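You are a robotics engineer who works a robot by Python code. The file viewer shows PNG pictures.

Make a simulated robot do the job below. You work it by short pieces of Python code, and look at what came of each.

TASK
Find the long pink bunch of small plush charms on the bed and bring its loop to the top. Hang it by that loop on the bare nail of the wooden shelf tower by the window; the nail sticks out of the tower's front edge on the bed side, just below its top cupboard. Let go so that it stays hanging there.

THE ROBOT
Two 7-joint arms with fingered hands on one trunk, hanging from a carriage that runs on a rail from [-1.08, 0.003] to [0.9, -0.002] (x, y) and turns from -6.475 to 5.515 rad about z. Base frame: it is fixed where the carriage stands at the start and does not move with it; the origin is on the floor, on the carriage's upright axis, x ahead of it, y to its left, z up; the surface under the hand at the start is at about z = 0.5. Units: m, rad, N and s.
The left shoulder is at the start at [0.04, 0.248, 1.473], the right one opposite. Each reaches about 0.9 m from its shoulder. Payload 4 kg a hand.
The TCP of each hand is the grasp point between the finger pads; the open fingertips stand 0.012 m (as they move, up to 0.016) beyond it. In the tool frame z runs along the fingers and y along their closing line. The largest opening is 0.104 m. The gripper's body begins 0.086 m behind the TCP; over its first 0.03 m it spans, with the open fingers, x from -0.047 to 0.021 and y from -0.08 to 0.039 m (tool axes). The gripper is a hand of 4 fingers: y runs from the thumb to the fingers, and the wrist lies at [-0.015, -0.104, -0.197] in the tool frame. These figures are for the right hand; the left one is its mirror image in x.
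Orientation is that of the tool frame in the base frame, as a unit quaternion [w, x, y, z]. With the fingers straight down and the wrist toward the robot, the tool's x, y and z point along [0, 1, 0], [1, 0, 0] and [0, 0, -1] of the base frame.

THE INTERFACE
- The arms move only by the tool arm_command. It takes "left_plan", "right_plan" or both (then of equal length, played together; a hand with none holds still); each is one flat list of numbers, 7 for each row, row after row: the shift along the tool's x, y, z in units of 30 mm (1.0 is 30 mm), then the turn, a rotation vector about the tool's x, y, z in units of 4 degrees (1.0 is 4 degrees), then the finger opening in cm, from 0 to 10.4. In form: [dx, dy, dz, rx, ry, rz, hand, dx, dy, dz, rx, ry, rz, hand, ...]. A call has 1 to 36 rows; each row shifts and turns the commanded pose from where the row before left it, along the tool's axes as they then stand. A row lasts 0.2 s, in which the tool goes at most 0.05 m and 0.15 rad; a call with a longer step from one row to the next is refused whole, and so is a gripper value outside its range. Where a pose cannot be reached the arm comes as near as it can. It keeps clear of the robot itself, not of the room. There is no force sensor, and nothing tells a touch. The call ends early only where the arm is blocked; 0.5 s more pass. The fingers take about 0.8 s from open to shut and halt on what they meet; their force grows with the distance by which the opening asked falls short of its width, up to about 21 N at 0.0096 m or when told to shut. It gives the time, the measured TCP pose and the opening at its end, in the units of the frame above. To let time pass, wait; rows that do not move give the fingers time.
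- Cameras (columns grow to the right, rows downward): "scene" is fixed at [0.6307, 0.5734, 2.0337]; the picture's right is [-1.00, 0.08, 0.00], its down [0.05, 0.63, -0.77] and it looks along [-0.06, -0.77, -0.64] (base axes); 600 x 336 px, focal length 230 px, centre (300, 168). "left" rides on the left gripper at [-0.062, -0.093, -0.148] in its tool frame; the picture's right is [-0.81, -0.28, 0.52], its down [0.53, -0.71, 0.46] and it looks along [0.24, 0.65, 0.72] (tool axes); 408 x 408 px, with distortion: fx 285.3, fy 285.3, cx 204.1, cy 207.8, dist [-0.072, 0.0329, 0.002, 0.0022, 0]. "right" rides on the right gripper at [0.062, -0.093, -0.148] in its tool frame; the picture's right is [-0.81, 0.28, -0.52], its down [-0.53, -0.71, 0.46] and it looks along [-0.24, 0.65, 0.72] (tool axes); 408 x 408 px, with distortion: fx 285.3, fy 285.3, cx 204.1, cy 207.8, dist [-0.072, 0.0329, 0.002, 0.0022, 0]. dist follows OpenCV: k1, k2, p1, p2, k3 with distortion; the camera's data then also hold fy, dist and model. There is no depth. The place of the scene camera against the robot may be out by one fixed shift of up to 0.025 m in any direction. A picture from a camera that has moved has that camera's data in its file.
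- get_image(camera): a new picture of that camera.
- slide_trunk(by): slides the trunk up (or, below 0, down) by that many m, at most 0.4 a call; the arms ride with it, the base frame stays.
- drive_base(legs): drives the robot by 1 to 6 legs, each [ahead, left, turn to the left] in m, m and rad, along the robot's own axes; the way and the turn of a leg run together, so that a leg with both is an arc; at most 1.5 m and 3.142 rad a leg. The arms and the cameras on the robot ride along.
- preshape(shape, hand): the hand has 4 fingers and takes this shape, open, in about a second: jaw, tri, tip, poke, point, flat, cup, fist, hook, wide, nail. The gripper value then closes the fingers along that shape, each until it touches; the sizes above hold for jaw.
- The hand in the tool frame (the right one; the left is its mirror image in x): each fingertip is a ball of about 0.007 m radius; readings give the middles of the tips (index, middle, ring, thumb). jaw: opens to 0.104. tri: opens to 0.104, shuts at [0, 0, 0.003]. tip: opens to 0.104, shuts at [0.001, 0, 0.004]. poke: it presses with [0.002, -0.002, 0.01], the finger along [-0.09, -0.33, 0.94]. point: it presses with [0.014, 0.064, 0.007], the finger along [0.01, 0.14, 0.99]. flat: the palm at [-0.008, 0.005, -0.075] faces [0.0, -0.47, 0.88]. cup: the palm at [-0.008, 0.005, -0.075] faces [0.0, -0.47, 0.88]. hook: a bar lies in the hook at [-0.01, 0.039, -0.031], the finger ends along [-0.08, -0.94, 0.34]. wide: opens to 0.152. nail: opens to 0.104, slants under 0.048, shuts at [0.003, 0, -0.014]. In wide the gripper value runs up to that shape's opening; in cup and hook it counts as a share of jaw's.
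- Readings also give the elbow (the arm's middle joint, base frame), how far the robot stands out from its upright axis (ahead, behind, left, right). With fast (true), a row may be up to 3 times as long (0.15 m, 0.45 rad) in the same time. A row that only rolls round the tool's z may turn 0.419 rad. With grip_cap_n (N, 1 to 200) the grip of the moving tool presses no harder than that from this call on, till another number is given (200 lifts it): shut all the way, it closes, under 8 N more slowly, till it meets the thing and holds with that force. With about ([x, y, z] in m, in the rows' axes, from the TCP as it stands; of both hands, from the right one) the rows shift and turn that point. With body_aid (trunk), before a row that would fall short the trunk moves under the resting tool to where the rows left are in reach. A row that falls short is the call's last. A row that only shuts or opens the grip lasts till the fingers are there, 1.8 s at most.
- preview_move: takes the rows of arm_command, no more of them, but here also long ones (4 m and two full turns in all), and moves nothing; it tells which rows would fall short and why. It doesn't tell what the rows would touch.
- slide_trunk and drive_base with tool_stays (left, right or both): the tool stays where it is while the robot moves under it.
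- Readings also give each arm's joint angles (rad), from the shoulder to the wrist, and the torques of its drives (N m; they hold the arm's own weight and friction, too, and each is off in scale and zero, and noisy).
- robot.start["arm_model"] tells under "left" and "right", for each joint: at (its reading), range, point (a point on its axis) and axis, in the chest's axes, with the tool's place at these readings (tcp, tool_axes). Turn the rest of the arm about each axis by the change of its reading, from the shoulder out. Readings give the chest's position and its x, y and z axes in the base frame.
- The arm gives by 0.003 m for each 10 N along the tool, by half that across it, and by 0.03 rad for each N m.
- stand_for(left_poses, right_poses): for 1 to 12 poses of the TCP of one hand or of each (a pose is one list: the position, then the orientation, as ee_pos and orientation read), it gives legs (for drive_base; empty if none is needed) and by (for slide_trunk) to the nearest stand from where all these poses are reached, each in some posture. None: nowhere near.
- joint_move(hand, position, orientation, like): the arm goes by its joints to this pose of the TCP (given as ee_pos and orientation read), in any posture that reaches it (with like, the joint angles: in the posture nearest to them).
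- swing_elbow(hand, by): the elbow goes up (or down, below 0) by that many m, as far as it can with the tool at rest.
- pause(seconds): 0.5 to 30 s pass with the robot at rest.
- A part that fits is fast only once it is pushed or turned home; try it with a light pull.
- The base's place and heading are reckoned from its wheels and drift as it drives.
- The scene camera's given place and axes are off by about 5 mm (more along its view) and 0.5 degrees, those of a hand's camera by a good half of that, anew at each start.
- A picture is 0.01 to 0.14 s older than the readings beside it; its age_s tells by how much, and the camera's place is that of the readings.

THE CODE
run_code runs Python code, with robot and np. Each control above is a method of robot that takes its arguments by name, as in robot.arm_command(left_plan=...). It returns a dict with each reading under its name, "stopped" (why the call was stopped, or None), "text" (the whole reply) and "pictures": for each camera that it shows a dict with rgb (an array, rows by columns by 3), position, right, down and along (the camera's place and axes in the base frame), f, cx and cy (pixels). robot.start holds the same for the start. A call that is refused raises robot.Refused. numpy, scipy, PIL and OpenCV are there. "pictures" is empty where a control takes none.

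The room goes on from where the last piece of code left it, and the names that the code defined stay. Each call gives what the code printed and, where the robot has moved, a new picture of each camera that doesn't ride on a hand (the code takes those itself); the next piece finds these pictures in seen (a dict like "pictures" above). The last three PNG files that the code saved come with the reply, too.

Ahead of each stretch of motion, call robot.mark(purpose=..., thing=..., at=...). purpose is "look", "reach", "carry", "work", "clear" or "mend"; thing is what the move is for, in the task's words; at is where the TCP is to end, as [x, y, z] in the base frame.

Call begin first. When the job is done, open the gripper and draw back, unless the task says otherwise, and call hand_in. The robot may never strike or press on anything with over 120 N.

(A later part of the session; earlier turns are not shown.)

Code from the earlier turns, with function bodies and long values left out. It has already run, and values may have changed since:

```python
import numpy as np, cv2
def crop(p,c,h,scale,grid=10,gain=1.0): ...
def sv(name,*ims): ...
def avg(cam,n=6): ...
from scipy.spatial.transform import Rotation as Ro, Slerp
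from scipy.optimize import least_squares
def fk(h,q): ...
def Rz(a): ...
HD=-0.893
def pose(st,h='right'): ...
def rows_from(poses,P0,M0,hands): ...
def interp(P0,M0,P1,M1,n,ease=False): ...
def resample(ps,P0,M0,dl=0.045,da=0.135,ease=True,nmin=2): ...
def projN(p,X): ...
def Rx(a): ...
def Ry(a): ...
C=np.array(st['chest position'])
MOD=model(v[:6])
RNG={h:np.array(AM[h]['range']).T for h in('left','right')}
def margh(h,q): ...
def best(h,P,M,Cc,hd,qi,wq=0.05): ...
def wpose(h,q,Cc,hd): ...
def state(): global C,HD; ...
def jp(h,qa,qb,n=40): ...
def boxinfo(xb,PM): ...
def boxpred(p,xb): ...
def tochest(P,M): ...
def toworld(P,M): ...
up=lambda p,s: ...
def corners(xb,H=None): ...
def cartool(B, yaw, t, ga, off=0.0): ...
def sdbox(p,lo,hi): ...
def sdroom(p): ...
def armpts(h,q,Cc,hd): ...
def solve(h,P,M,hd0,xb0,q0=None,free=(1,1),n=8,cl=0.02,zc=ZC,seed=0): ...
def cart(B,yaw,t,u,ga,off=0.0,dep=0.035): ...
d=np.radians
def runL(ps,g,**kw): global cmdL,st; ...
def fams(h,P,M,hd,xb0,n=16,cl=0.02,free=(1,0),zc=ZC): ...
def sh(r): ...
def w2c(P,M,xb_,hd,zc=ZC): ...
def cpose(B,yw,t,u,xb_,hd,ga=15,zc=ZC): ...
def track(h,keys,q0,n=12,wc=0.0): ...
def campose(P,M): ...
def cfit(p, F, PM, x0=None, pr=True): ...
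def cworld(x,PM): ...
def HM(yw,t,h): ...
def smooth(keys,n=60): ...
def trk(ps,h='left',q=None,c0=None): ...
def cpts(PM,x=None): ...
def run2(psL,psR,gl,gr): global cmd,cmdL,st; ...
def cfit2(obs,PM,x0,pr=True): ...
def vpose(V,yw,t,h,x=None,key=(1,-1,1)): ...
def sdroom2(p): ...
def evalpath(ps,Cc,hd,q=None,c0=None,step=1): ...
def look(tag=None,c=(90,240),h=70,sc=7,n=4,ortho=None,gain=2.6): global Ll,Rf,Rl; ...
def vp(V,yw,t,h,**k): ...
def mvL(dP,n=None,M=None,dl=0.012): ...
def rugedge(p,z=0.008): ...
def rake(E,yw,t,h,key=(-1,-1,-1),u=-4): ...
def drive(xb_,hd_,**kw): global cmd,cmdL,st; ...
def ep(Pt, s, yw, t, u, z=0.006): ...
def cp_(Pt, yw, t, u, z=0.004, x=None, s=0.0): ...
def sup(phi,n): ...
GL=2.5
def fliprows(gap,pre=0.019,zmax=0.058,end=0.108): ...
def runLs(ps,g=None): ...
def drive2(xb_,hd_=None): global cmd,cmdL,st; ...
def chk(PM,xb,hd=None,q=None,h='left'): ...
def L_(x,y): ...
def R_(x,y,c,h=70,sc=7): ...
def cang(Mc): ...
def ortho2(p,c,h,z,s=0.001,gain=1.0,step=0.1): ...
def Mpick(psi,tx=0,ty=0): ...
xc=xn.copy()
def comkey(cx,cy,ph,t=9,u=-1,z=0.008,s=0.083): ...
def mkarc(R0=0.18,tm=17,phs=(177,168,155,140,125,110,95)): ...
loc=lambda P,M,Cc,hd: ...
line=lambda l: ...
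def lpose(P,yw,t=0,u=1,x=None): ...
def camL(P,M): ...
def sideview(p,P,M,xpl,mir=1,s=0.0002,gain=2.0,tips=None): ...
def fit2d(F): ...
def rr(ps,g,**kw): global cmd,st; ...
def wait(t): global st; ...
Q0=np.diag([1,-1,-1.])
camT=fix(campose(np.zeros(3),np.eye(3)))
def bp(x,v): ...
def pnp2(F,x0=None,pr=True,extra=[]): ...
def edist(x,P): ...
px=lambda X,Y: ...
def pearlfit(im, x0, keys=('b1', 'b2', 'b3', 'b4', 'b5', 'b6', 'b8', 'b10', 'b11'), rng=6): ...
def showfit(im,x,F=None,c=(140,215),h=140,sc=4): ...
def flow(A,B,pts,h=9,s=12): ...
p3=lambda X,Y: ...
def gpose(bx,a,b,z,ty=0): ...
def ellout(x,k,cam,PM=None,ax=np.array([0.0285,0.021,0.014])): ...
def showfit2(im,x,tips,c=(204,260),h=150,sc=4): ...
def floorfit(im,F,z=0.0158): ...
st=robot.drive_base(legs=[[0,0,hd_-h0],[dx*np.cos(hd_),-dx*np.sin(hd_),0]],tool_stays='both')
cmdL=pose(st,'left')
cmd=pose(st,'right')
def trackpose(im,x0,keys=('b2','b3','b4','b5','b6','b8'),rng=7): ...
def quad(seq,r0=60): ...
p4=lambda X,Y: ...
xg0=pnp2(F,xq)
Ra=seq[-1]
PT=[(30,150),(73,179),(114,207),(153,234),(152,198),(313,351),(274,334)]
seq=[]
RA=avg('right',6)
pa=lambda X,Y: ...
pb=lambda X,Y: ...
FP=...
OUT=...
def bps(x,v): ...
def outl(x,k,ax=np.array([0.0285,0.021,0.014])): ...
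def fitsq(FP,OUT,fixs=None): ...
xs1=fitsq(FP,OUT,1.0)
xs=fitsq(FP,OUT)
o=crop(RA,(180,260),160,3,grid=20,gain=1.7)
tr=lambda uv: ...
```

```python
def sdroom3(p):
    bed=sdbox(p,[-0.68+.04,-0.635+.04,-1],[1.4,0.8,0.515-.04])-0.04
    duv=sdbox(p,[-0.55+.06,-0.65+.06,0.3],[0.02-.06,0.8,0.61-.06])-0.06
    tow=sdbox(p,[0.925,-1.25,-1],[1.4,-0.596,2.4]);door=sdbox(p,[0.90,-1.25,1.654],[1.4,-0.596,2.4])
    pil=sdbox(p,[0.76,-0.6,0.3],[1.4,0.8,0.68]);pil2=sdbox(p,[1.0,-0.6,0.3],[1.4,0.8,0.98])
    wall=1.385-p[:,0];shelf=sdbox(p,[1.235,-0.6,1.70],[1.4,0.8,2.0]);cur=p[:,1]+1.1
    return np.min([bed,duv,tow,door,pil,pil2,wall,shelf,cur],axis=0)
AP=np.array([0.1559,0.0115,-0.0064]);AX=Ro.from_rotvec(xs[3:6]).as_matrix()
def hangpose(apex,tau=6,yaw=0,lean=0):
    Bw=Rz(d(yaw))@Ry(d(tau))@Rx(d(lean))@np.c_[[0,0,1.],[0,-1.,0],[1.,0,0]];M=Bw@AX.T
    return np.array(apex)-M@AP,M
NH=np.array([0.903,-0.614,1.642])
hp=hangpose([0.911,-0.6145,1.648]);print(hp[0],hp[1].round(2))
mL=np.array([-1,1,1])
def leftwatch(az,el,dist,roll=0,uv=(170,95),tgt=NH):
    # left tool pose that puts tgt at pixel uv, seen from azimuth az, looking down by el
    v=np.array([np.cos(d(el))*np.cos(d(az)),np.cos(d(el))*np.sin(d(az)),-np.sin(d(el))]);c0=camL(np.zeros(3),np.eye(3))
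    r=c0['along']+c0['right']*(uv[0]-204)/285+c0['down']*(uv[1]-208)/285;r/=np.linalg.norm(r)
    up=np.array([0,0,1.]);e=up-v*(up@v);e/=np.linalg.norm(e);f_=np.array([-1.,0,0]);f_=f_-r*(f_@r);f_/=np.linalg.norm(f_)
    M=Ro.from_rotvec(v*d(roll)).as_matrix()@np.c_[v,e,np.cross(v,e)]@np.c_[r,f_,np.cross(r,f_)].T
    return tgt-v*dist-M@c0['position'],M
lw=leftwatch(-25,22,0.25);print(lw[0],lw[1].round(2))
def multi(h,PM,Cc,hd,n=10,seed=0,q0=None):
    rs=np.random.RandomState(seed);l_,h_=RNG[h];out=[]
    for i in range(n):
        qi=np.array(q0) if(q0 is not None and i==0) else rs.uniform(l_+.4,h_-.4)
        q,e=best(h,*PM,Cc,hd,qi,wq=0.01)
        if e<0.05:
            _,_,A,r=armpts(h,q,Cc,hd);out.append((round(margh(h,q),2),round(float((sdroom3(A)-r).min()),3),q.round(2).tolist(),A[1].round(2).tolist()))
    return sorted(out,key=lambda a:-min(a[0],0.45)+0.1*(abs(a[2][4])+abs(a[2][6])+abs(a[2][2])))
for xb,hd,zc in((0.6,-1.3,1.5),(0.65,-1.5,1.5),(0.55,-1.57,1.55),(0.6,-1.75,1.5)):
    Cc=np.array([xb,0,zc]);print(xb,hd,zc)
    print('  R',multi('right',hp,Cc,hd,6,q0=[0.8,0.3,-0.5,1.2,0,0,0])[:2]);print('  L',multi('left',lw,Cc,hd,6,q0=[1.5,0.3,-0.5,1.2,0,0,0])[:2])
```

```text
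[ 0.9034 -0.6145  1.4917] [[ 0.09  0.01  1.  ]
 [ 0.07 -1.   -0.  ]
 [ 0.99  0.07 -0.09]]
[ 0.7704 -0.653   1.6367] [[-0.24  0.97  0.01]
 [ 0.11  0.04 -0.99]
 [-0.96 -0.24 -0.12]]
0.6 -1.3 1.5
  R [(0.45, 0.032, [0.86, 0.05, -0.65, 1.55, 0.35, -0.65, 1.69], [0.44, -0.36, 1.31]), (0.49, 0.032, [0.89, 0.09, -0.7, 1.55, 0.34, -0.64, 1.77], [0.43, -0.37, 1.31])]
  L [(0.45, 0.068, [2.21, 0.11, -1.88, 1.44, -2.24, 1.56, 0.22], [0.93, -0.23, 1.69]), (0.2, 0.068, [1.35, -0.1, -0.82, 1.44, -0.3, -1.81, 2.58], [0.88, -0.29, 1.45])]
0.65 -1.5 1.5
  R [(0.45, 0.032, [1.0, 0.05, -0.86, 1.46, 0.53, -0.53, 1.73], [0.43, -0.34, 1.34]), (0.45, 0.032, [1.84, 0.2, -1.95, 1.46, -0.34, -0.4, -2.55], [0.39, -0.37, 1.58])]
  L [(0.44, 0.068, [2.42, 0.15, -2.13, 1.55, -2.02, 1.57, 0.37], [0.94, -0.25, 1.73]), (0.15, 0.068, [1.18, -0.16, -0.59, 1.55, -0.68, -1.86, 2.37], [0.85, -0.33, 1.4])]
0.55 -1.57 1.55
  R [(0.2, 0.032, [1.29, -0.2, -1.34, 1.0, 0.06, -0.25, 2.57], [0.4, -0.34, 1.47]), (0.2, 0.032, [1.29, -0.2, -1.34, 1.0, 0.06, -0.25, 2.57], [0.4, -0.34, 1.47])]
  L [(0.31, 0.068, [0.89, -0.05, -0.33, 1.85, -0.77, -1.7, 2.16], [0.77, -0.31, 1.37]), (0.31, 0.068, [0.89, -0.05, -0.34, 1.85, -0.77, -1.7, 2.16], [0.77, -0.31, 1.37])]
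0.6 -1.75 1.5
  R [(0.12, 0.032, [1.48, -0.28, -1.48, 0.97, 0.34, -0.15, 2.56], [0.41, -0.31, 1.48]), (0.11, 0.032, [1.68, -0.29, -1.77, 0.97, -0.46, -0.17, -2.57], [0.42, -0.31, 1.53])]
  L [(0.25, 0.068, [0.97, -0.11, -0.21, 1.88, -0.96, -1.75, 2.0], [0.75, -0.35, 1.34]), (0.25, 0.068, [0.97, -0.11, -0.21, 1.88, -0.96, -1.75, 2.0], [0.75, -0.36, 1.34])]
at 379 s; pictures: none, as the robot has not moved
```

```python
HP=np.array([(-50,180),(110,137),(150,140),(208,195),(208,215),(200,300),(260,350),(255,375),(190,350),(100,285),(30,360),(-50,460)],np.float32)
def handpts(h,P,M):
    sx=1 if h=='right' else -1
    L=[([-0.011*sx,0.045,0.0],0.028),([-0.011*sx,0.045,-0.045],0.035),([0,-0.045,-0.005],0.015),([0,-0.035,-0.05],0.03),([-0.012*sx,-0.0,-0.09],0.042),([-0.012*sx,-0.045,-0.135],0.042),([-0.015*sx,-0.104,-0.197],0.05),([0.062*sx,-0.093,-0.148],0.03)]
    return np.array([P+M@a for a,_ in L]),np.array([r for _,r in L])
def allpts(h,q,Cc,hd):
    P,M,A,r=armpts(h,q,Cc,hd);B,rb=handpts(h,P,M);return P,M,np.vstack([A[:7],B]),np.r_[r[:7],rb]
def solvewatch(Cc,hd,qR,n=14,seed=0,az0=-22,el0=18):
    PR,MR,AR,rR=allpts('right',qR,Cc,hd);AR=np.vstack([AR,AR[7:]-[0.08,0,0],[PR+MR@(AP*t) for t in(0.4,0.7,1)]]);rR=np.r_[rR,rR[7:],[0.03,0.02,0.02]]
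    l_,h_=RNG['left'];rs=np.random.RandomState(seed);out=[]
    def info(q):
        P,M,A,r=allpts('left',q,Cc,hd);c=camL(P,M);v=NH-c['position'];dist=np.linalg.norm(v);v=v/dist
        dep=max(v@c['along'],0.2);uv=np.array([204+285*(v@c['right'])/dep,208+285*(v@c['down'])/dep])
        return np.degrees(np.arctan2(v[1],v[0])),np.degrees(-np.arcsin(v[2])),dist,uv,(sdroom3(A)-r).min(),(np.linalg.norm(A[:,None]-AR[None],axis=2)-r[:,None]-rR[None]).min(),v@c['along'],P
    def f(q):
        az,el,dist,uv,cl,ca,al,P=info(q);dh=-cv2.pointPolygonTest(HP,(float(uv[0]),float(uv[1])),True)
        return np.r_[(az-az0)/12,(el-el0)/10,(dist-0.23)/0.03,max(0,55-dh)/8,np.maximum(0,np.abs(uv-206)-135)/8,max(0,0.7-al)*20,max(0,0.06-cl)*150,max(0,0.06-ca)*150,np.maximum(0,0.5-np.minimum(q-l_,h_-q))*6,max(0,abs(q[5])-1.0)*2,q[4]*0.15,q[6]*0.15]
    for i in range(n):
        s=least_squares(f,np.array([1.5,0.3,-1.0,1.4,0,0,0])+rs.uniform(-1,1,7)*[0.7,0.4,1,0.5,1.8,1,1.8],diff_step=2e-3,max_nfev=50);out.append((s.cost,s.x))
    out.sort(key=lambda a:a[0])
    for c,q in out[:3]:
        az,el,dist,uv,cl,ca,al,P=info(q);print('   c%.1f q%s az%.0f el%.0f d%.2f uv%s cl%.2f ca%.2f P%s'%(c,q.round(2).tolist(),az,el,dist,uv.round(0),cl,ca,P.round(2)))
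    return out
res={}
for xb,hd,zc in((0.6,-1.3,1.5),(0.62,-1.45,1.56),(0.55,-1.3,1.6)):
    Cc=np.array([xb,0,zc]);qR,e=best('right',*hp,Cc,hd,[0.86,0.1,-0.65,1.55,0.35,-0.65,1.69],wq=0.05);print(xb,hd,zc,qR.round(2),round(e,2))
    res[(xb,hd,zc)]=solvewatch(Cc,hd,qR)
```

```text
0.6 -1.3 1.5 [ 0.87  0.06 -0.66  1.55  0.35 -0.65  1.7 ] 0.0
   c2.6 q[1.24, 0.05, -0.59, 1.72, -0.08, -1.39, 0.61] az-35 el9 d0.25 uv[106. 348.] cl0.06 ca0.06 P[ 0.8  -0.63  1.66]
   c4.4 q[1.45, -0.1, -0.87, 1.41, 2.41, 1.6, 1.83] az-43 el4 d0.24 uv[342.  70.] cl0.06 ca0.06 P[ 0.82 -0.57  1.77]
   c23.0 q[2.97, 0.17, -2.7, 1.9, 2.81, 0.21, 1.72] az-63 el30 d0.25 uv[66. 78.] cl0.06 ca0.05 P[ 0.75 -0.57  1.67]
0.62 -1.45 1.56 [ 0.91  0.05 -0.89  1.41  0.38 -0.44  1.8 ] 0.0
   c0.8 q[2.27, 0.04, -2.06, 1.13, 1.32, -1.51, -0.62] az-30 el16 d0.23 uv[342. 285.] cl0.06 ca0.07 P[ 0.82 -0.65  1.67]
   c2.0 q[0.86, -0.04, -0.58, 1.94, 1.73, 1.54, -2.32] az-32 el8 d0.24 uv[342. 342.] cl0.06 ca0.06 P[ 0.88 -0.52  1.7 ]
   c3.2 q[1.21, 0.11, -0.69, 1.69, -0.27, -1.67, 0.59] az-22 el8 d0.26 uv[106. 348.] cl0.06 ca0.06 P[ 0.8  -0.65  1.64]
0.55 -1.3 1.6 [ 0.87  0.04 -0.88  1.33  0.08 -0.4   2.03] 0.0
   c1.1 q[2.42, 0.24, -2.12, 1.61, -2.31, 1.31, -2.4] az-30 el13 d0.25 uv[341. 342.] cl0.06 ca0.08 P[ 0.82 -0.61  1.73]
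   c1.5 q[1.97, 0.31, -1.78, 1.53, -2.41, 1.36, -0.11] az-16 el29 d0.24 uv[70. 70.] cl0.06 ca0.05 P[ 0.75 -0.68  1.64]
   c2.1 q[2.25, 0.32, -2.04, 1.63, 0.71, -1.28, 1.8] az-19 el15 d0.27 uv[106. 347.] cl0.06 ca0.08 P[ 0.79 -0.65  1.67]
at 379 s; pictures: none, as the robot has not moved
```

```python
Ll=avg('left',3);sv('a.png',crop(Ll,(204,204),204,2,grid=40,gain=1.4))
XH,HH,ZH=0.6,-1.3,1.52;CH=np.array([XH,0,ZH])
qR,e=best('right',*hp,CH,HH,[0.86,0.1,-0.65,1.55,0.35,-0.65,1.69],wq=0.05);print('R',qR.round(2))
qL0=np.array(st['left_joint angles']);c0=fk('left',qL0)[:2];print(c0[0])
for cx,cy,ph in((0.62,-0.33,240),(0.62,-0.33,225),(0.60,-0.25,240)):
    sd=cp_((cx,cy),ph,0,0,0.512,xc,0.0665);up=(sd[0]+[0,0,0.13],sd[1])
    o=track('left',[c0,loc(*up,CH,HH),loc(*sd,CH,HH)],qL0,n=10);print(cx,cy,ph,sd[0].round(3),[(o[i][0].round(2).tolist(),round(o[i][1],2)) for i in(4,9,19)])
```

```text
R [ 0.83  0.06 -0.67  1.55  0.33 -0.61  1.7 ]
[ 0.4873 -0.1106 -0.4125]
0.62 -0.33 240 [ 0.639 -0.308  0.844] [([0.24, 0.24, -1.02, 1.81, -3.01, 1.03, 2.83], np.float64(0.01)), ([-0.49, -0.13, -0.64, 1.81, -3.7, 0.79, 2.81], np.float64(0.03)), ([-0.46, -0.8, 0.22, 1.33, -2.86, 0.24, 1.15], np.float64(0.02))]
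0.62 -0.33 225 [ 0.644 -0.313  0.844] [([0.35, 0.32, -1.11, 1.8, -2.84, 0.97, 2.77], np.float64(0.01)), ([-0.32, 0.1, -0.74, 1.85, -3.37, 0.85, 2.66], np.float64(0.02)), ([-0.43, -0.42, -0.17, 1.37, -3.07, 0.42, 1.69], np.float64(0.02))]
0.6 -0.25 240 [ 0.619 -0.228  0.844] [([0.12, 0.25, -1.02, 1.9, -3.1, 1.06, 2.83], np.float64(0.01)), ([-1.01, -0.55, -0.43, 1.9, -3.57, 0.4, 2.09], np.float64(0.03)), ([-0.72, -0.68, 0.0, 1.42, -2.66, 0.16, 1.09], np.float64(0.02))]
at 379 s; pictures: a.png
```

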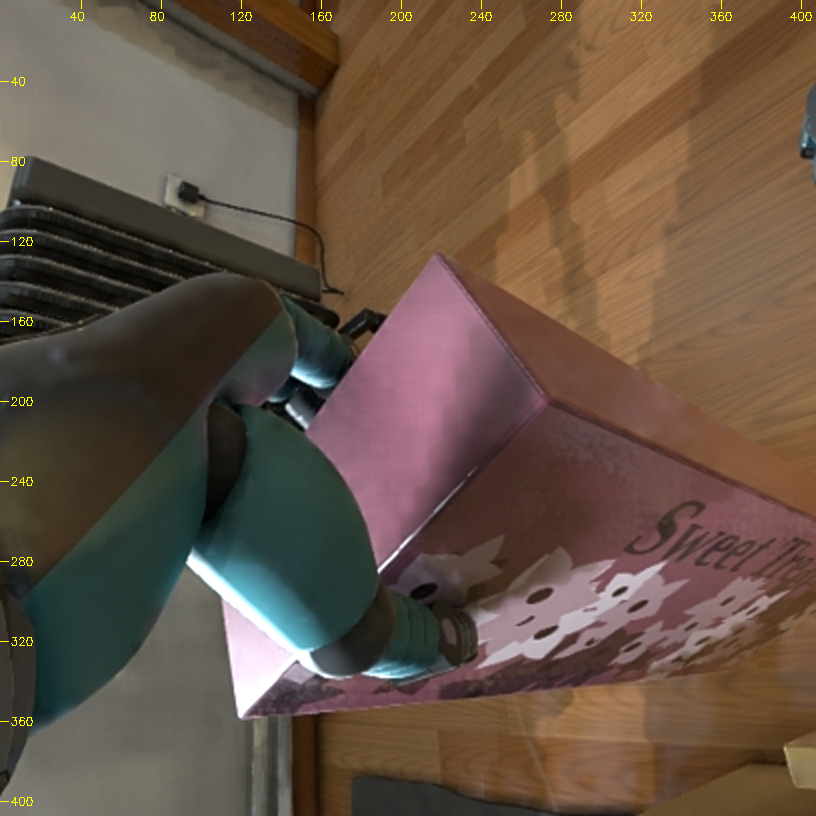

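```python
HH=-1.054;ZH=1.52
CS=np.array([0.36,0,ZH])
for cx,cy,ph in((0.55,-0.38,218),(0.52,-0.40,212),(0.58,-0.36,215)):
    sd=cp_((cx,cy),ph,0,0,0.512,xc,0.0665);up=(sd[0]+[0,0,0.10],sd[1])
    o=track('left',[c0,loc(*up,CS,HH),loc(*sd,CS,HH)],qL0,n=10);print(cx,cy,ph,sd[0].round(3),[(o[i][0].round(2).tolist(),round(float(o[i][1]),2)) for i in(9,19)])
qS=o[9][0]
def solvewatch2(Cc,hd,qR,qS,n=14,seed=0,az0=-25,el0=16,wq=0.6,d0=0.25):
    PR,MR,AR,rR=allpts('right',qR,Cc,hd);AR=np.vstack([AR,AR[7:]-[0.08,0,0],[PR+MR@(AP*t) for t in(0.4,0.7,1)]]);rR=np.r_[rR,rR[7:],[0.03,0.02,0.02]]
    l_,h_=RNG['left'];rs=np.random.RandomState(seed);out=[]
    def info(q):
        P,M,A,r=allpts('left',q,Cc,hd);c=camL(P,M);v=NH-c['position'];dist=np.linalg.norm(v);v=v/dist
        dep=max(v@c['along'],0.2);uv=np.array([204+285*(v@c['right'])/dep,208+285*(v@c['down'])/dep])
        return np.degrees(np.arctan2(v[1],v[0])),np.degrees(-np.arcsin(v[2])),dist,uv,(sdroom3(A)-r).min(),(np.linalg.norm(A[:,None]-AR[None],axis=2)-r[:,None]-rR[None]).min(),v@c['along'],P
    def f(q):
        az,el,dist,uv,cl,ca,al,P=info(q);dh=-cv2.pointPolygonTest(HP,(float(uv[0]),float(uv[1])),True)
        return np.r_[(az-az0)/12,(el-el0)/10,(dist-d0)/0.035,max(0,55-dh)/8,np.maximum(0,np.abs(uv-206)-135)/8,max(0,0.7-al)*20,max(0,0.06-cl)*150,max(0,0.06-ca)*150,np.maximum(0,0.45-np.minimum(q-l_,h_-q))*6,max(0,abs(q[5])-1.3)*2,(q-qS)*wq]
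    for i in range(n):
        s=least_squares(f,np.array([1.8,0.3,-1.6,1.5,-2,1,1.5])+rs.uniform(-1,1,7)*[0.7,0.4,0.8,0.5,0.8,0.8,1.3],diff_step=2e-3,max_nfev=50);out.append((s.cost,s.x))
    out.sort(key=lambda a:a[0])
    for c,q in out[:4]:
        az,el,dist,uv,cl,ca,al,P=info(q);print('   c%.1f q%s az%.0f el%.0f d%.2f uv%s cl%.2f ca%.2f P%s'%(c,q.round(2).tolist(),az,el,dist,uv.round(0),cl,ca,P.round(2)))
    return out
for xb,zc in((0.55,1.52),(0.5,1.6)):
    Cc=np.array([xb,0,zc]);qR,e=best('right',*hp,Cc,HH,[0.86,0.1,-0.65,1.55,0.35,-0.65,1.69],wq=0.05);print(xb,zc,qR.round(2),round(e,2))
    res[(xb,zc)]=solvewatch2(Cc,HH,qR,qS)
```

```text
0.55 -0.38 218 [ 0.576 -0.366  0.844] [([0.45, 0.5, -1.25, 1.58, -2.59, 0.59, 2.61], 0.0), ([0.38, 0.33, -1.24, 1.17, -2.46, 0.36, 2.34], 0.0)]
0.52 -0.4 212 [ 0.547 -0.389  0.844] [([0.63, 0.44, -1.45, 1.49, -2.48, 0.53, 2.61], 0.0), ([0.62, 0.26, -1.6, 1.07, -2.29, 0.25, 2.45], 0.0)]
0.58 -0.36 215 [ 0.607 -0.348  0.844] [([0.58, 0.62, -1.42, 1.61, -2.47, 0.49, 2.61], 0.0), ([0.58, 0.45, -1.56, 1.21, -2.34, 0.22, 2.48], 0.0)]
0.55 1.52 [ 0.73  0.17 -0.51  1.67  0.18 -0.7   1.77] 0.0
   c2.4 q[2.23, -0.09, -1.75, 1.18, -2.44, 1.42, 2.58] az-43 el12 d0.25 uv[341. 144.] cl0.06 ca0.09 P[ 0.82 -0.59  1.76]
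   c2.6 q[2.17, -0.02, -1.83, 1.32, -2.44, 1.13, 0.18] az-28 el27 d0.27 uv[72. 79.] cl0.08 ca0.06 P[ 0.74 -0.66  1.69]
   c2.7 q[2.34, -0.14, -1.91, 1.15, -2.3, 1.34, 2.58] az-43 el13 d0.25 uv[342. 126.] cl0.06 ca0.10 P[ 0.82 -0.59  1.76]
   c3.5 q[2.2, 0.15, -1.65, 1.42, -2.04, 1.04, 2.62] az-52 el9 d0.26 uv[343. 342.] cl0.08 ca0.08 P[ 0.78 -0.6   1.68]
0.5 1.6 [ 0.68  0.05 -0.54  1.45  0.02 -0.5   1.8 ] 0.0
   c1.8 q[2.12, -0.07, -1.89, 1.23, -2.44, 1.31, 2.19] az-40 el16 d0.25 uv[342. 122.] cl0.08 ca0.09 P[ 0.8  -0.63  1.74]
   c2.9 q[2.09, 0.24, -1.71, 1.49, -2.07, 1.01, 2.6] az-50 el13 d0.26 uv[342. 342.] cl0.08 ca0.09 P[ 0.78 -0.6   1.68]
   c5.0 q[2.37, 0.11, -2.25, 1.75, -2.01, 1.62, 0.61] az-52 el20 d0.25 uv[313. 342.] cl0.08 ca0.06 P[ 0.89 -0.5   1.63]
   c6.6 q[1.31, 0.39, -0.77, 1.79, -2.51, 0.98, 2.59] az-66 el10 d0.26 uv[341. 343.] cl0.06 ca0.08 P[ 0.83 -0.56  1.73]
at 379 s; pictures: none, as the robot has not moved
```

```python
ZH=1.53;CS=np.array([0.36,0,ZH]);CH=np.array([0.55,0,ZH])
qR0=np.array(st['right_joint angles']);r0=fk('right',qR0)[:2];print(r0[0])
tpz=hangpose([0.19,-0.42,1.24],tau=15,yaw=-30);rt=loc(*tpz,CS,HH);print(rt[0])
pre=loc(*hangpose([0.80,-0.60,1.645],tau=6),CH,HH);fin=loc(*hp,CH,HH)
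mid=(np.array([0.27,-0.31,-0.66]),Slerp([0,1],Ro.from_matrix([r0[1],rt[1]]))(0.3).as_matrix())
o=track('right',[r0,mid,rt,pre,fin],qR0,n=12)
for q,e in o[2::3]: print(q.round(2),'%.2f'%e)
print(best('right',*tpz,CS,HH,[0,0.2,-0.3,1.6,0,-0.5,1.5]))
```

```text
[ 0.2138 -0.2839 -0.8255]
[ 0.2536 -0.3715 -0.4432]
[-0.09  0.6  -1.2   1.15  2.32  0.82 -0.48] 0.00
[-0.13  0.72 -1.18  1.34  2.3   0.86 -0.43] 0.00
[-0.16  0.83 -1.15  1.5   2.27  0.88 -0.37] 0.00
[-0.19  0.93 -1.12  1.63  2.24  0.9  -0.29] 0.00
[-0.27  1.05 -1.1   1.74  2.03  0.98  0.03] 0.00
[-0.34  1.15 -1.1   1.82  1.86  1.1   0.32] 0.00
[-0.4   1.23 -1.09  1.87  1.74  1.26  0.56] 0.00
[-0.44  1.29 -1.09  1.92  1.67  1.43  0.76] 0.00
[-0.3   1.44 -0.97  2.25  1.82  1.22  0.55] 0.00
[-0.04  1.39 -0.8   2.39  2.18  0.92  0.25] 0.00
[ 0.51  1.16 -0.89  2.3   2.74  0.73 -0.2 ] 0.01
[ 1.34  0.95 -1.43  2.    3.05  0.63 -0.16] 0.01
[ 1.73  0.84 -1.88  1.92  2.94  0.67  0.2 ] 0.01
[ 1.95  0.67 -2.16  1.84  2.9   0.72  0.48] 0.01
[ 1.99  0.55 -2.22  1.76  2.92  0.72  0.57] 0.01
[ 1.98  0.46 -2.22  1.67  2.94  0.71  0.59] 0.01
(array([-0.9733, -0.0638,  0.4128,  1.9221, -0.4144,  0.5311,  2.006 ]), np.float64(0.010302628675276227))
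at 379 s; pictures: none, as the robot has not moved
```

```python
qL_=np.array(st['left_joint angles']);_,_,BL,rL=allpts('left',qL_,C,HD);BL=np.vstack([BL,cpts(pose(st,'left'))]);rL=np.r_[rL,np.zeros(24)+0.01]
for qT in([-0.35,0.2,-0.15,1.8,0.1,-0.25,1.7],):
    path=jp('right',qR0,qT,60);off=cmd[0]-wpose('right',qR0,C,HD)[0];path=[(p+off*(1-i/59),m) for i,(p,m) in enumerate(path)]
    ps=resample(path,*cmd,dl=0.035,da=0.09);o=trk(ps,'right');print(len(ps))
    for i in list(range(0,len(ps),3))+[len(ps)-1]:
        q,e=o[i];P,M,A,r=allpts('right',q,C,HD);tail=P+M@[-0.15,0,0];ap=P+M@AP
        print(q.round(2),'%.2f'%e,P.round(2),'x',M[:,0].round(2),'z',M[:,2].round(2),'tail %.2f ap %.2f'%(tail[2],ap[2]),'L %.2f'%(np.linalg.norm(np.vstack([A,ap])[:,None]-BL[None],axis=2)-np.r_[r,0.02][:,None]-rL[None]).min())
    o2=track('right',[fk('right',o[-1][0])[:2],pre,fin],o[-1][0],n=9)
    for q,e in o2[2::3]: print('   ',q.round(2),'%.2f'%e)
```

```text
22
[-0.04  0.45 -1.23  0.91  2.3   0.76 -0.47] 0.00 [-1.13 -0.32  0.05] x [ 0.98 -0.14  0.15] z [ 0.15 -0.01 -0.99] tail 0.03 ap 0.08 L 0.08
[-0.03  0.45 -1.23  0.98  2.17  0.71 -0.26] 0.00 [-1.06 -0.32  0.08] x [ 0.92 -0.15  0.37] z [ 0.37 -0.01 -0.93] tail 0.02 ap 0.14 L 0.03
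[ 0.    0.45 -1.24  1.07  2.02  0.67 -0.02] 0.00 [-0.99 -0.33  0.12] x [ 0.79 -0.17  0.59] z [ 0.6  -0.01 -0.8 ] tail 0.03 ap 0.21 L 0.00
[ 0.04  0.47 -1.24  1.17  1.87  0.63  0.23] 0.00 [-0.92 -0.34  0.17] x [ 0.62 -0.2   0.76] z [ 0.78  0.01 -0.63] tail 0.06 ap 0.29 L 0.00
[ 0.1   0.51 -1.25  1.31  1.74  0.6   0.47] 0.00 [-0.86 -0.36  0.25] x [ 0.41 -0.22  0.88] z [ 0.91  0.05 -0.41] tail 0.11 ap 0.38 L -0.02
[ 0.16  0.61 -1.2   1.49  1.75  0.54  0.58] 0.00 [-0.83 -0.4   0.33] x [ 0.24 -0.26  0.93] z [ 0.97  0.06 -0.23] tail 0.19 ap 0.48 L -0.02
[ 0.18  0.77 -1.12  1.69  2.08  0.56  0.4 ] 0.00 [-0.86 -0.47  0.39] x [ 0.2  -0.32  0.93] z [ 0.97 -0.05 -0.22] tail 0.25 ap 0.53 L -0.02
[ 0.19  0.88 -1.08  1.8   2.29  0.67  0.3 ] 0.00 [-0.91 -0.52  0.42] x [ 0.18 -0.35  0.92] z [ 0.95 -0.19 -0.26] tail 0.28 ap 0.56 L 0.00
[ 0.19  0.88 -1.08  1.8   2.29  0.67  0.3 ] 0.00 [-0.91 -0.52  0.42] x [ 0.18 -0.35  0.92] z [ 0.95 -0.19 -0.26] tail 0.28 ap 0.56 L 0.00
    [ 0.41  0.97 -1.08  2.02  2.54  0.7   0.04] 0.00
    [ 0.85  1.01 -1.24  2.09  2.81  0.71 -0.09] 0.01
    [ 1.52  0.95 -1.64  2.    2.99  0.64  0.  ] 0.01
    [ 1.84  0.78 -2.02  1.9   2.92  0.69  0.33] 0.01
    [ 1.98  0.59 -2.2   1.79  2.91  0.72  0.54] 0.01
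    [ 1.98  0.46 -2.21  1.67  2.95  0.71  0.59] 0.01
at 379 s; pictures: none, as the robot has not moved
```

```python
for xb,hd,zc,yaw in((0.55,-1.054,1.62,0),(0.5,-1.054,1.62,-12),(0.55,-0.9,1.62,0),(0.5,-0.8,1.62,0),(0.5,-0.9,1.62,-12),(0.58,-0.9,1.62,-12),(0.55,-1.054,1.55,-15)):
    Cc=np.array([xb,0,zc]);h_=hangpose([0.911,-0.6145,1.648],yaw=yaw);q,e=best('right',*h_,Cc,hd,[1.3,0.9,-1.5,1.6,2.3,0.8,0.4],wq=0.05)
    P,M,A,r=allpts('right',q,Cc,hd);print(xb,hd,zc,yaw,q.round(2),'e%.2f mg%.2f'%(e,margh('right',q)),'E',A[1].round(2),'cl %.3f'%(sdroom3(A)-r).min())
```

```text
0.55 -1.054 1.62 0 [ 1.57  0.54 -1.93  1.6   2.74  0.71  0.41] e0.03 mg0.13 E [ 0.38 -0.48  1.61] cl -0.006
0.5 -1.054 1.62 -12 [ 0.68  0.05 -0.67  1.45  2.65  0.65 -0.82] e0.02 mg0.22 E [ 0.42 -0.35  1.38] cl 0.004
0.55 -0.9 1.62 0 [ 1.58  0.78 -1.93  1.76  2.74  0.79  0.37] e0.03 mg0.12 E [ 0.37 -0.51  1.61] cl -0.006
0.5 -0.8 1.62 0 [ 1.36  0.82 -1.65  1.71  2.78  0.78  0.16] e0.03 mg0.08 E [ 0.36 -0.52  1.57] cl -0.006
0.5 -0.9 1.62 -12 [ 0.58  0.2  -0.57  1.63  2.66  0.73 -0.82] e0.02 mg0.21 E [ 0.41 -0.37  1.37] cl 0.004
0.58 -0.9 1.62 -12 [ 0.64  0.63 -0.81  1.88  2.75  0.86 -0.49] e0.02 mg0.11 E [ 0.39 -0.44  1.41] cl 0.004
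0.55 -1.054 1.55 -15 [ 0.62  0.03 -0.53  1.69  2.78  0.82 -1.1 ] e0.03 mg0.08 E [ 0.46 -0.34  1.3 ] cl 0.006
at 379 s; pictures: none, as the robot has not moved
```

```python
robot.mark(purpose='mend',thing='bunch of plush charms (raise it above the bed)',at=[-1.14,-0.32,0.82])
rr(interp(*cmd,cmd[0]+[0,0,0.10],cmd[1],6,ease=True),0.0)
def trunk(by):
    global st,cmd,cmdL
    P0=pose(st)[0];Q0_=pose(st,'left')[0];st=robot.slide_trunk(by=by);state()
    cmd=(cmd[0]+pose(st)[0]-P0,cmd[1]);cmdL=(cmdL[0]+pose(st,'left')[0]-Q0_,cmdL[1]);print('trunk',st['stopped'],C,pose(st)[0],pose(st,'left')[0],st['right_fingertips'],st['time'])
trunk(0.4);trunk(1.545-C[2])
PT=[(28,151),(72,181),(113,209),(154,235),(152,198),(314,350),(279,335)]
RB=avg('right',2);print(flow(RA,RB,PT))
Ll=avg('left',1);sv('a.png',crop(RB,(204,204),204,2,grid=40,gain=1.3),crop(Ll,(204,204),204,2,grid=40,gain=1.3))
```

```text
None [-1.1421 -0.321   0.1547] err [0.0013 0.0024 0.0022] [ 0.35 -0.15  0.06] q [-0.126, 0.764, -1.213, 1.51, 2.525, 1.002, -0.737] 
 tips [[0.0057, 0.0332, 0.0042], [-0.0108, 0.0003, 0.0043], [-0.0267, 0.0297, -0.0012], [0.0004, -0.0309, 0.002]] w 0.0308 t 380.8
trunk None [-1.0013  0.0022  1.2792] [-1.1423 -0.3224  0.5545] [-0.8548 -0.4753  0.8656] [[0.0057, 0.0332, 0.0042], [-0.0108, 0.0003, 0.0043], [-0.027, 0.0286, 0.0002], [0.0004, -0.0309, 0.002]] 386.2
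trunk None [-1.003   0.0029  1.5437] [-1.1426 -0.3223  0.8196] [-0.8563 -0.4754  1.131 ] [[0.0057, 0.0332, 0.0042], [-0.0108, 0.0003, 0.0043], [-0.027, 0.0286, 0.0002], [0.0004, -0.0309, 0.002]] 390.0
[(-6.75, 2.25, 0.52), (0.0, -0.25, 0.69), (-1.0, -1.0, 0.69), (-1.25, -1.25, 0.64), (0.0, -0.25, 0.7), (0.0, 0.25, 0.92), (0.0, 0.25, 0.86)]
at 390 s; pictures: scene, a.png
```

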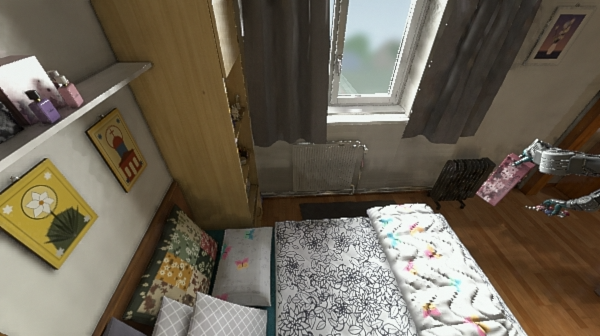

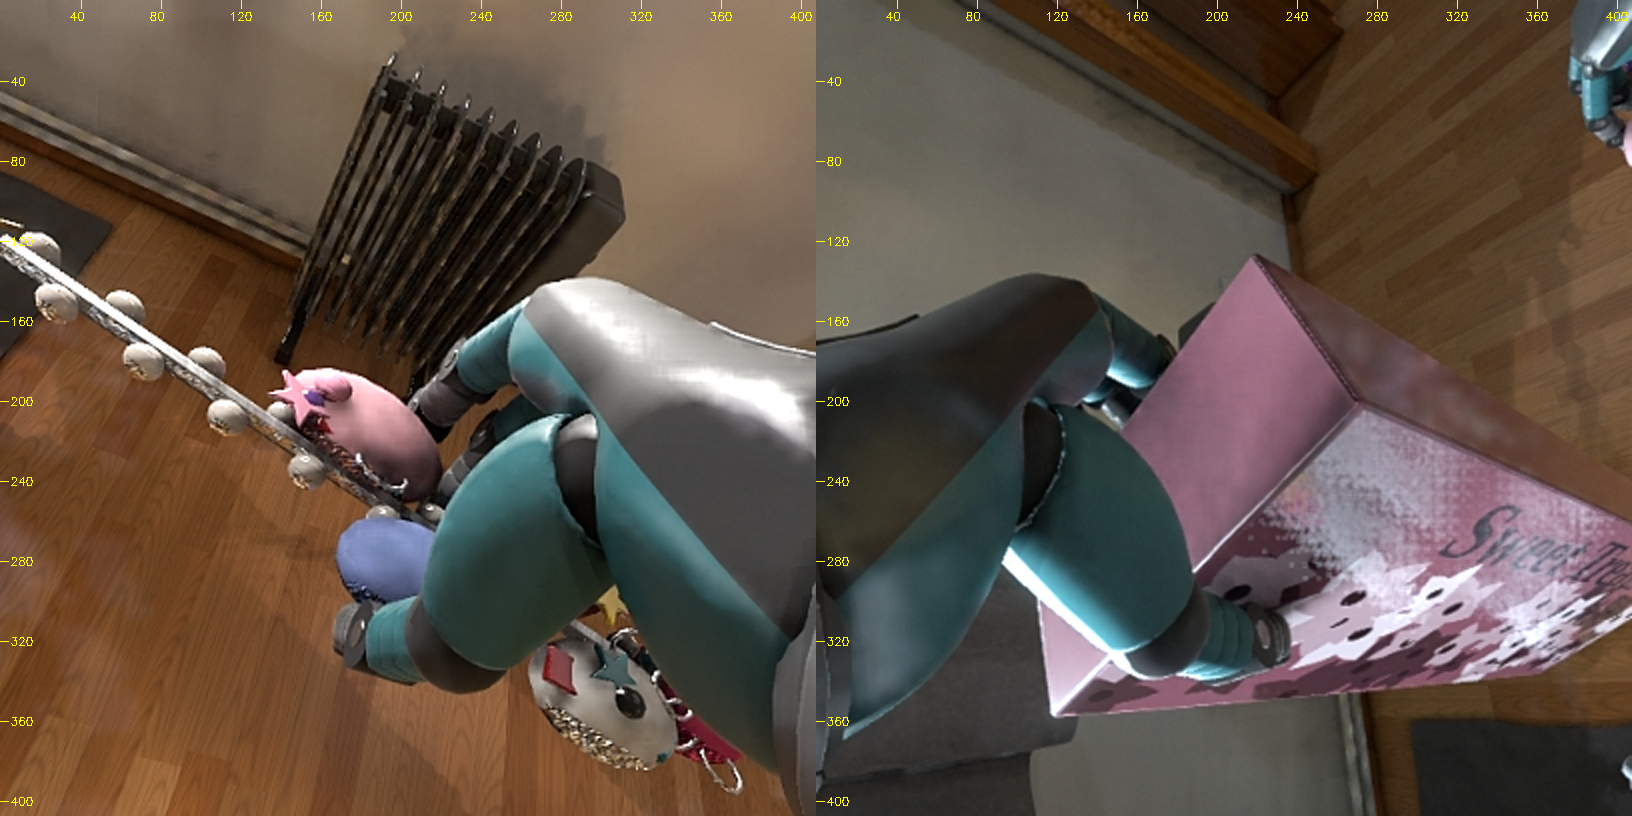

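```python
robot.mark(purpose='carry',thing='bunch of plush charms (toward the shelf tower)',at=[0.22,-0.32,0.82])
drive(0.36,HD);cmdL=pose(st,'left');cmd=pose(st,'right');bias=np.zeros(3)
print(cmd[0],cmdL[0],st['right_fingertips'],st['left_joint angles'])
RB=avg('right',3);print(flow(RA,RB,PT))
Ll=avg('left',3);sv('a.png',crop(RB,(204,204),204,2,grid=40,gain=1.1),crop(Ll,(204,204),204,2,grid=40,gain=1.2))
S=avg('scene',3);sv('b.png',crop(S,(300,220),110,4,grid=20,gain=1.1))
```

```text
drive None [0.3461, 0.0008, -1.042] [ 0.3436 -0.0003  1.5433] [0.0019 0.0005 0.0017] 397.0
[ 0.2062 -0.3261  0.8202] [ 0.4926 -0.4775  1.1324] [[0.0057, 0.0332, 0.0042], [-0.0106, 0.0001, 0.0045], [-0.0277, 0.0281, 0.0003], [0.0, -0.0314, 0.0028]] [1.21, 0.302, -1.737, 1.567, -2.061, 0.611, 2.723]
[(3.5, 2.75, 0.6), (0.5, 0.5, 0.7), (-0.25, -0.25, 0.54), (1.25, -1.0, 0.62), (-0.5, -0.25, 0.7), (1.0, 1.75, 0.71), (0.0, 1.25, 0.75)]
at 397 s; pictures: scene, a.png, b.png
```

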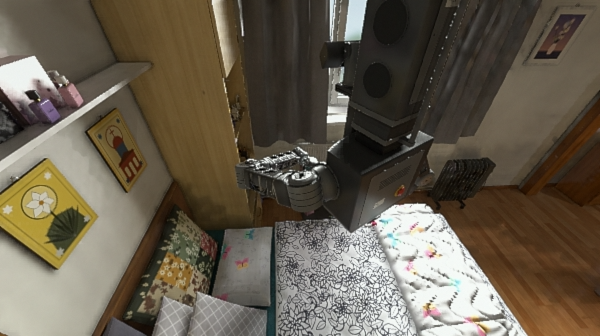

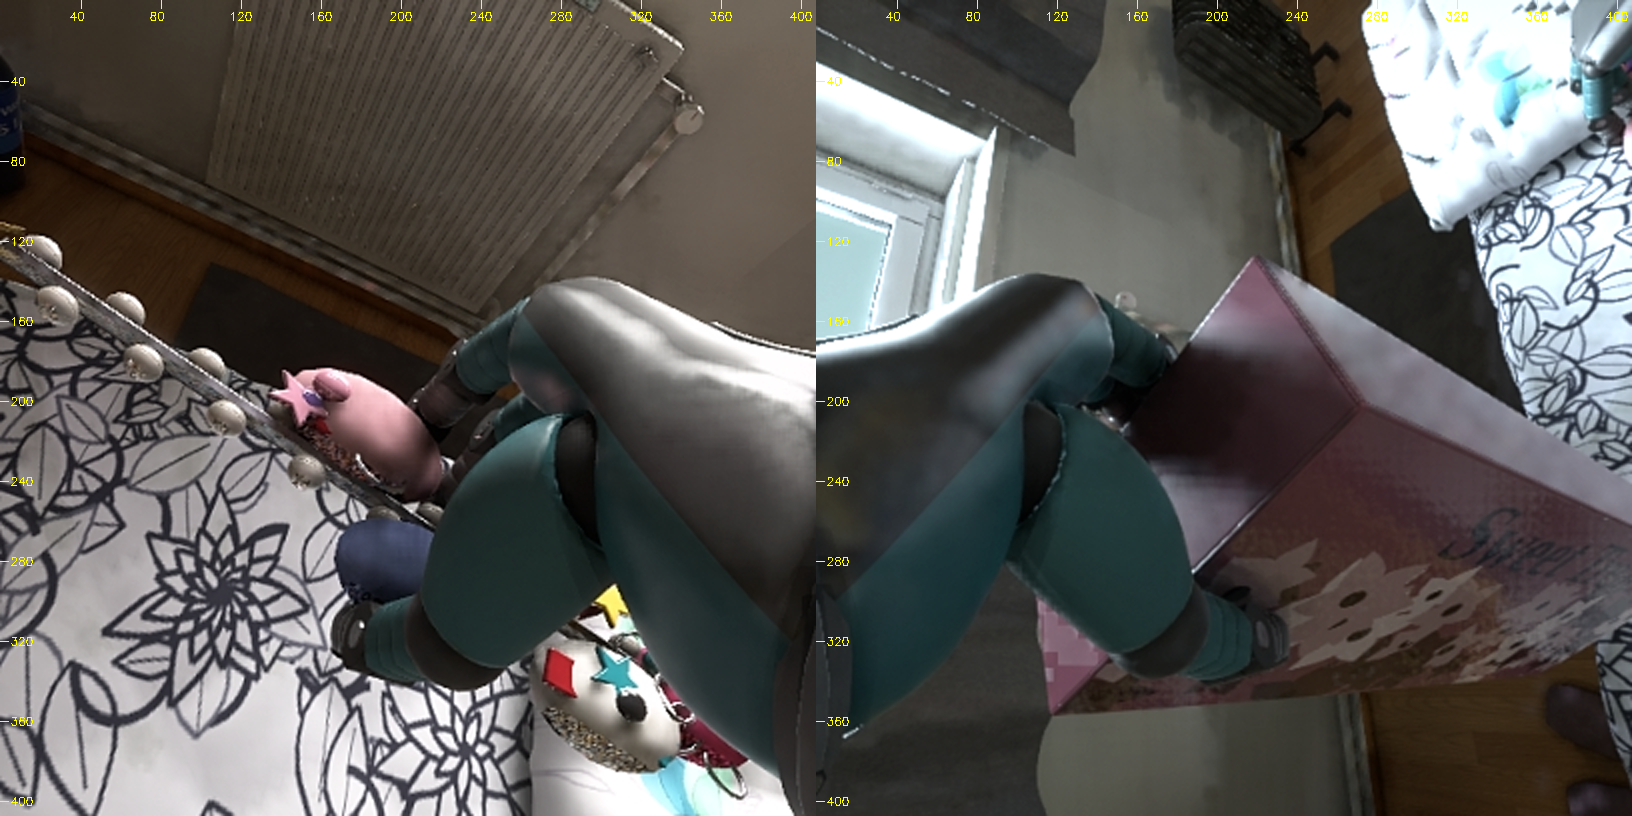

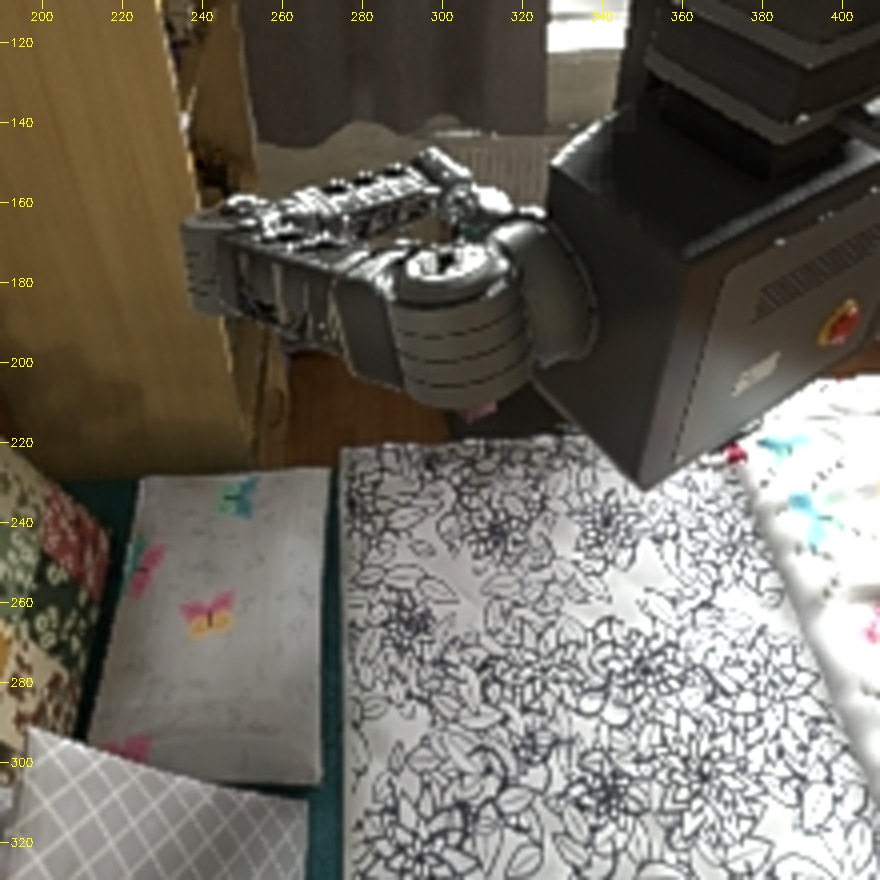

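```python
Ll=avg('left',6);PM=pose(st,'left')
sv('a.png',crop(Ll,(258,250),150,4,grid=20,gain=2.0))
K,Mc=cworld(xc,PM);print(cang(Mc),{k:projN(Ll,v[None])[0].round(1).tolist() for k,v in K.items()})
```

```text
[205.9   0.3   0.2] {(-1, -1, -1): [370.5, 324.6], (-1, -1, 1): [459.7, 266.8], (-1, 1, -1): [119.7, 355.2], (-1, 1, 1): [257.9, 196.3], (1, -1, -1): [344.2, 289.2], (1, -1, 1): [419.8, 231.1], (1, 1, -1): [108.2, 275.5], (1, 1, 1): [206.5, 123.0]}
at 397 s; pictures: a.png
```

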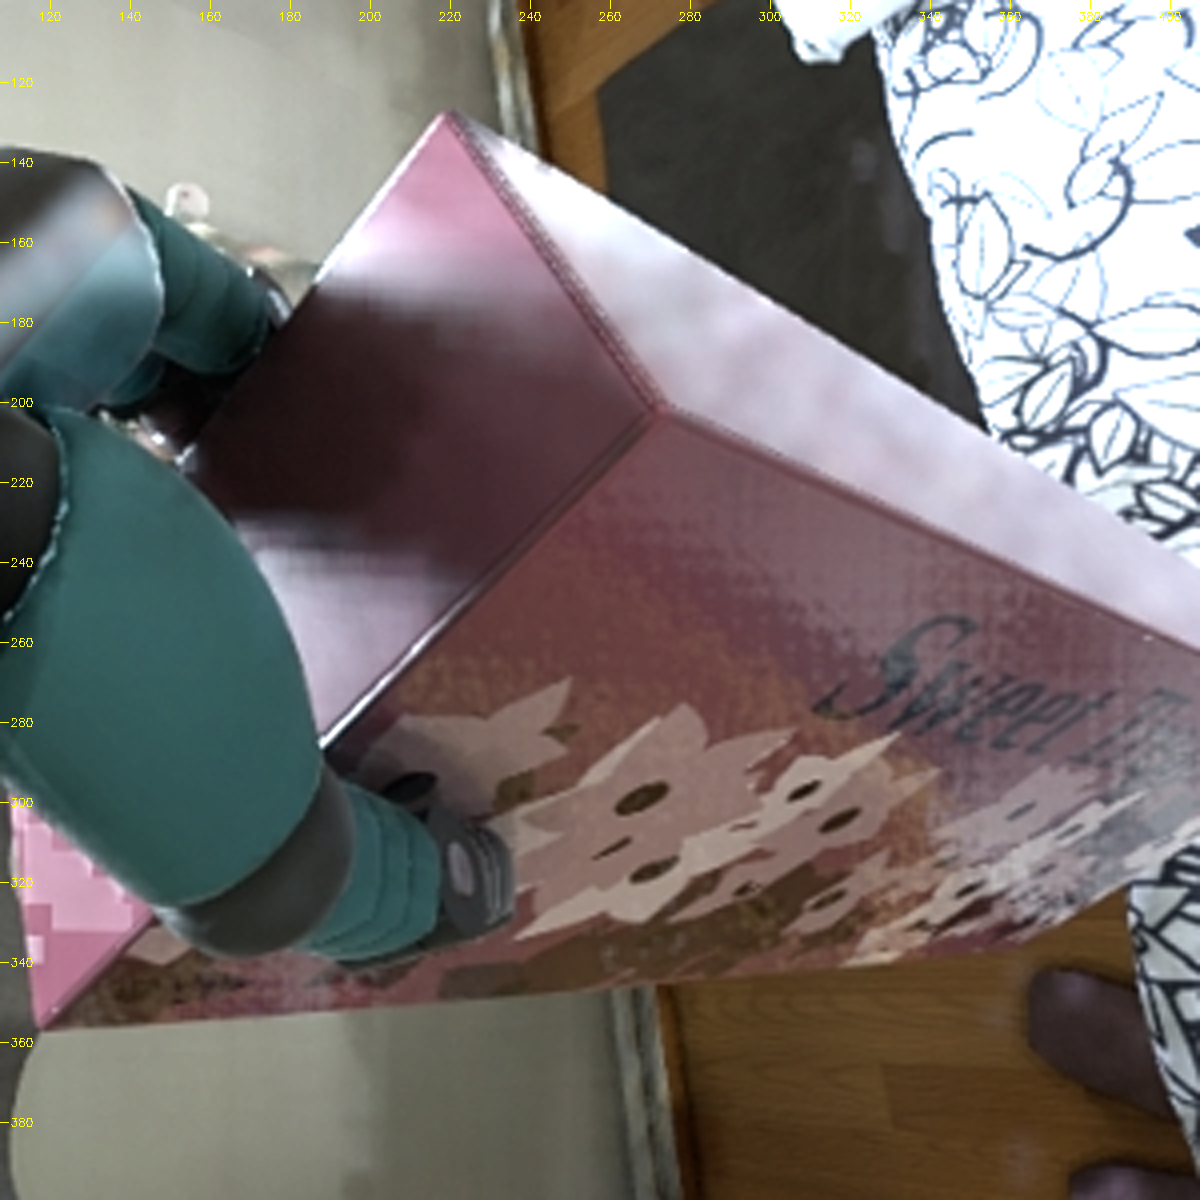

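```python
pl=lambda X,Y:(108+X/4-0.5,100+Y/4-0.5)
def cfit3(p,F,EL,PM,x0):
    def f(x):
        K,_=cworld(x,PM);r=[(projN(p,np.array([K[k] for k in F]))-np.array(list(F.values()))).ravel()]
        for a,b,uv in EL:
            L=projN(p,K[a]+(K[b]-K[a])*np.linspace(0,1,400)[:,None]);i=np.argmin(np.linalg.norm(L-uv,axis=1));i=min(max(i,1),398);t=L[i+1]-L[i-1];t/=np.linalg.norm(t);w=np.array(uv)-L[i];r.append([t[0]*w[1]-t[1]*w[0]])
        return np.concatenate(r+[[x[5]*300,x[4]*10]])
    s=least_squares(f,x0);print('depth %.4f off %.4f ga %.1f rx %.1f rz %.1f y %.4f'%(s.x[0],s.x[1],*np.degrees(s.x[2:5]),s.x[5]),'res',s.fun[:-2].round(1));return s.x
F={(1,1,1):pl(449,108),(-1,1,1):pl(661,408),(-1,1,-1):pl(44,1032),(-1,-1,-1):pl(1000,947)}
EL=[((1,1,1),(1,-1,1),pl(1195,563)),((-1,1,1),(-1,-1,1),pl(1195,648)),((-1,1,-1),(-1,-1,-1),pl(600,988)),((-1,-1,-1),(-1,-1,1),pl(1125,884))]
xn=cfit3(Ll,F,EL,PM,xc);K,Mc=cworld(xn,PM);print(cang(Mc),{k:v.round(3).tolist() for k,v in K.items() if k[1]==-1})
xc=xn.copy()
sd=cp_((0.52,-0.40),212,0,0,0.512,xc,0.0665);up=(sd[0]+[0,0,0.03],sd[1]);print(sd[0])
ps=resample(smooth([cmdL,(sd[0]+[-0.01,-0.015,0.13],sd[1]),up]),*cmdL,dl=0.04,da=0.06)
o=trk(ps+[sd],'left');print(len(ps),o[-1][0].round(2),max(e for _,e in o))
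print(robot.preview_move(left_plan=rows_from(ps+[sd],*cmdL,GL))['text'][:200])
print(cpts(sd)[:,:2].min(0),cpts(sd)[:,:2].max(0),pose(st)[0]+pose(st)[1]@AP)
```

```text
depth 0.0355 off 0.0051 ga 18.4 rx -1.1 rz -3.0 y 0.0028 res [-0.2  0.5  0.6 -0.2 -1.  -0.3  2.8 -0.3 -1.6 -0.7  0.4  1.6]
[205.5   0.9   3.7] {(-1, -1, -1): [0.562, -0.537, 0.804], (-1, -1, 1): [0.505, -0.417, 0.795], (1, -1, -1): [0.509, -0.562, 0.803], (1, -1, 1): [0.452, -0.442, 0.794]}
[ 0.5451 -0.3903  0.8459]
10 [ 0.66  0.19 -1.67  0.89 -1.64  0.21  1.89] 0.00906925859085671
every row is in reach
left fingertips at the last pose, as now bent (base frame): [[0.515, -0.402, 0.839], [0.523, -0.416, 0.844], [0.531, -0.429, 0.854], [0.578, -0.374, 0.843]]
[ 0.4847 -0.4565] [ 0.6048 -0.3126] [ 0.3574 -0.357   0.8458]
at 397 s; pictures: scene
```

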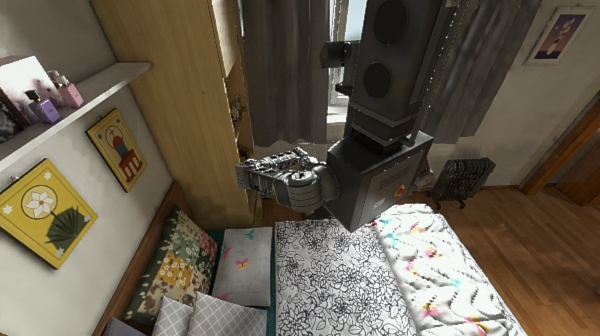

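```python
robot.mark(purpose='mend',thing='carton (stand it on the bed to free the left hand)',at=sd[0].round(3).tolist())
k1=(sd[0]+[0,0,0.012],sd[1])
ps=resample(smooth([cmdL,(sd[0]+[-0.01,-0.015,0.13],sd[1]),up,k1]),*cmdL,dl=0.04,da=0.06)
runLs(ps);print(st['left_joint torques'])
bias=pose(st,'left')[0]-cmdL[0];Ll=avg('left',4);K,Mc=cworld(xc,pose(st,'left'));print(cang(Mc),{k:v.round(3).tolist() for k,v in K.items() if k[1]==-1})
sv('a.png',crop(Ll,(258,250),150,4,grid=20,gain=2.0))
```

```text
L stopped None rows 10 pos [ 0.5479 -0.3891  0.8575] err [ 0.0028  0.0012 -0.0004] [-0.11 -0.22  0.06] w 0.0493 q [0.775, 0.208, -1.887, 0.963, -1.73, 0.126, 2.185]
[16.2, -2.87, 6.5, 2.8, 0.22, -1.11, 0.18]
[212.1   0.1   0.2] {(-1, -1, -1): [0.609, -0.425, 0.524], (-1, -1, 1): [0.538, -0.312, 0.523], (1, -1, -1): [0.559, -0.456, 0.524], (1, -1, 1): [0.489, -0.343, 0.523]}
at 400 s; pictures: scene, a.png
```

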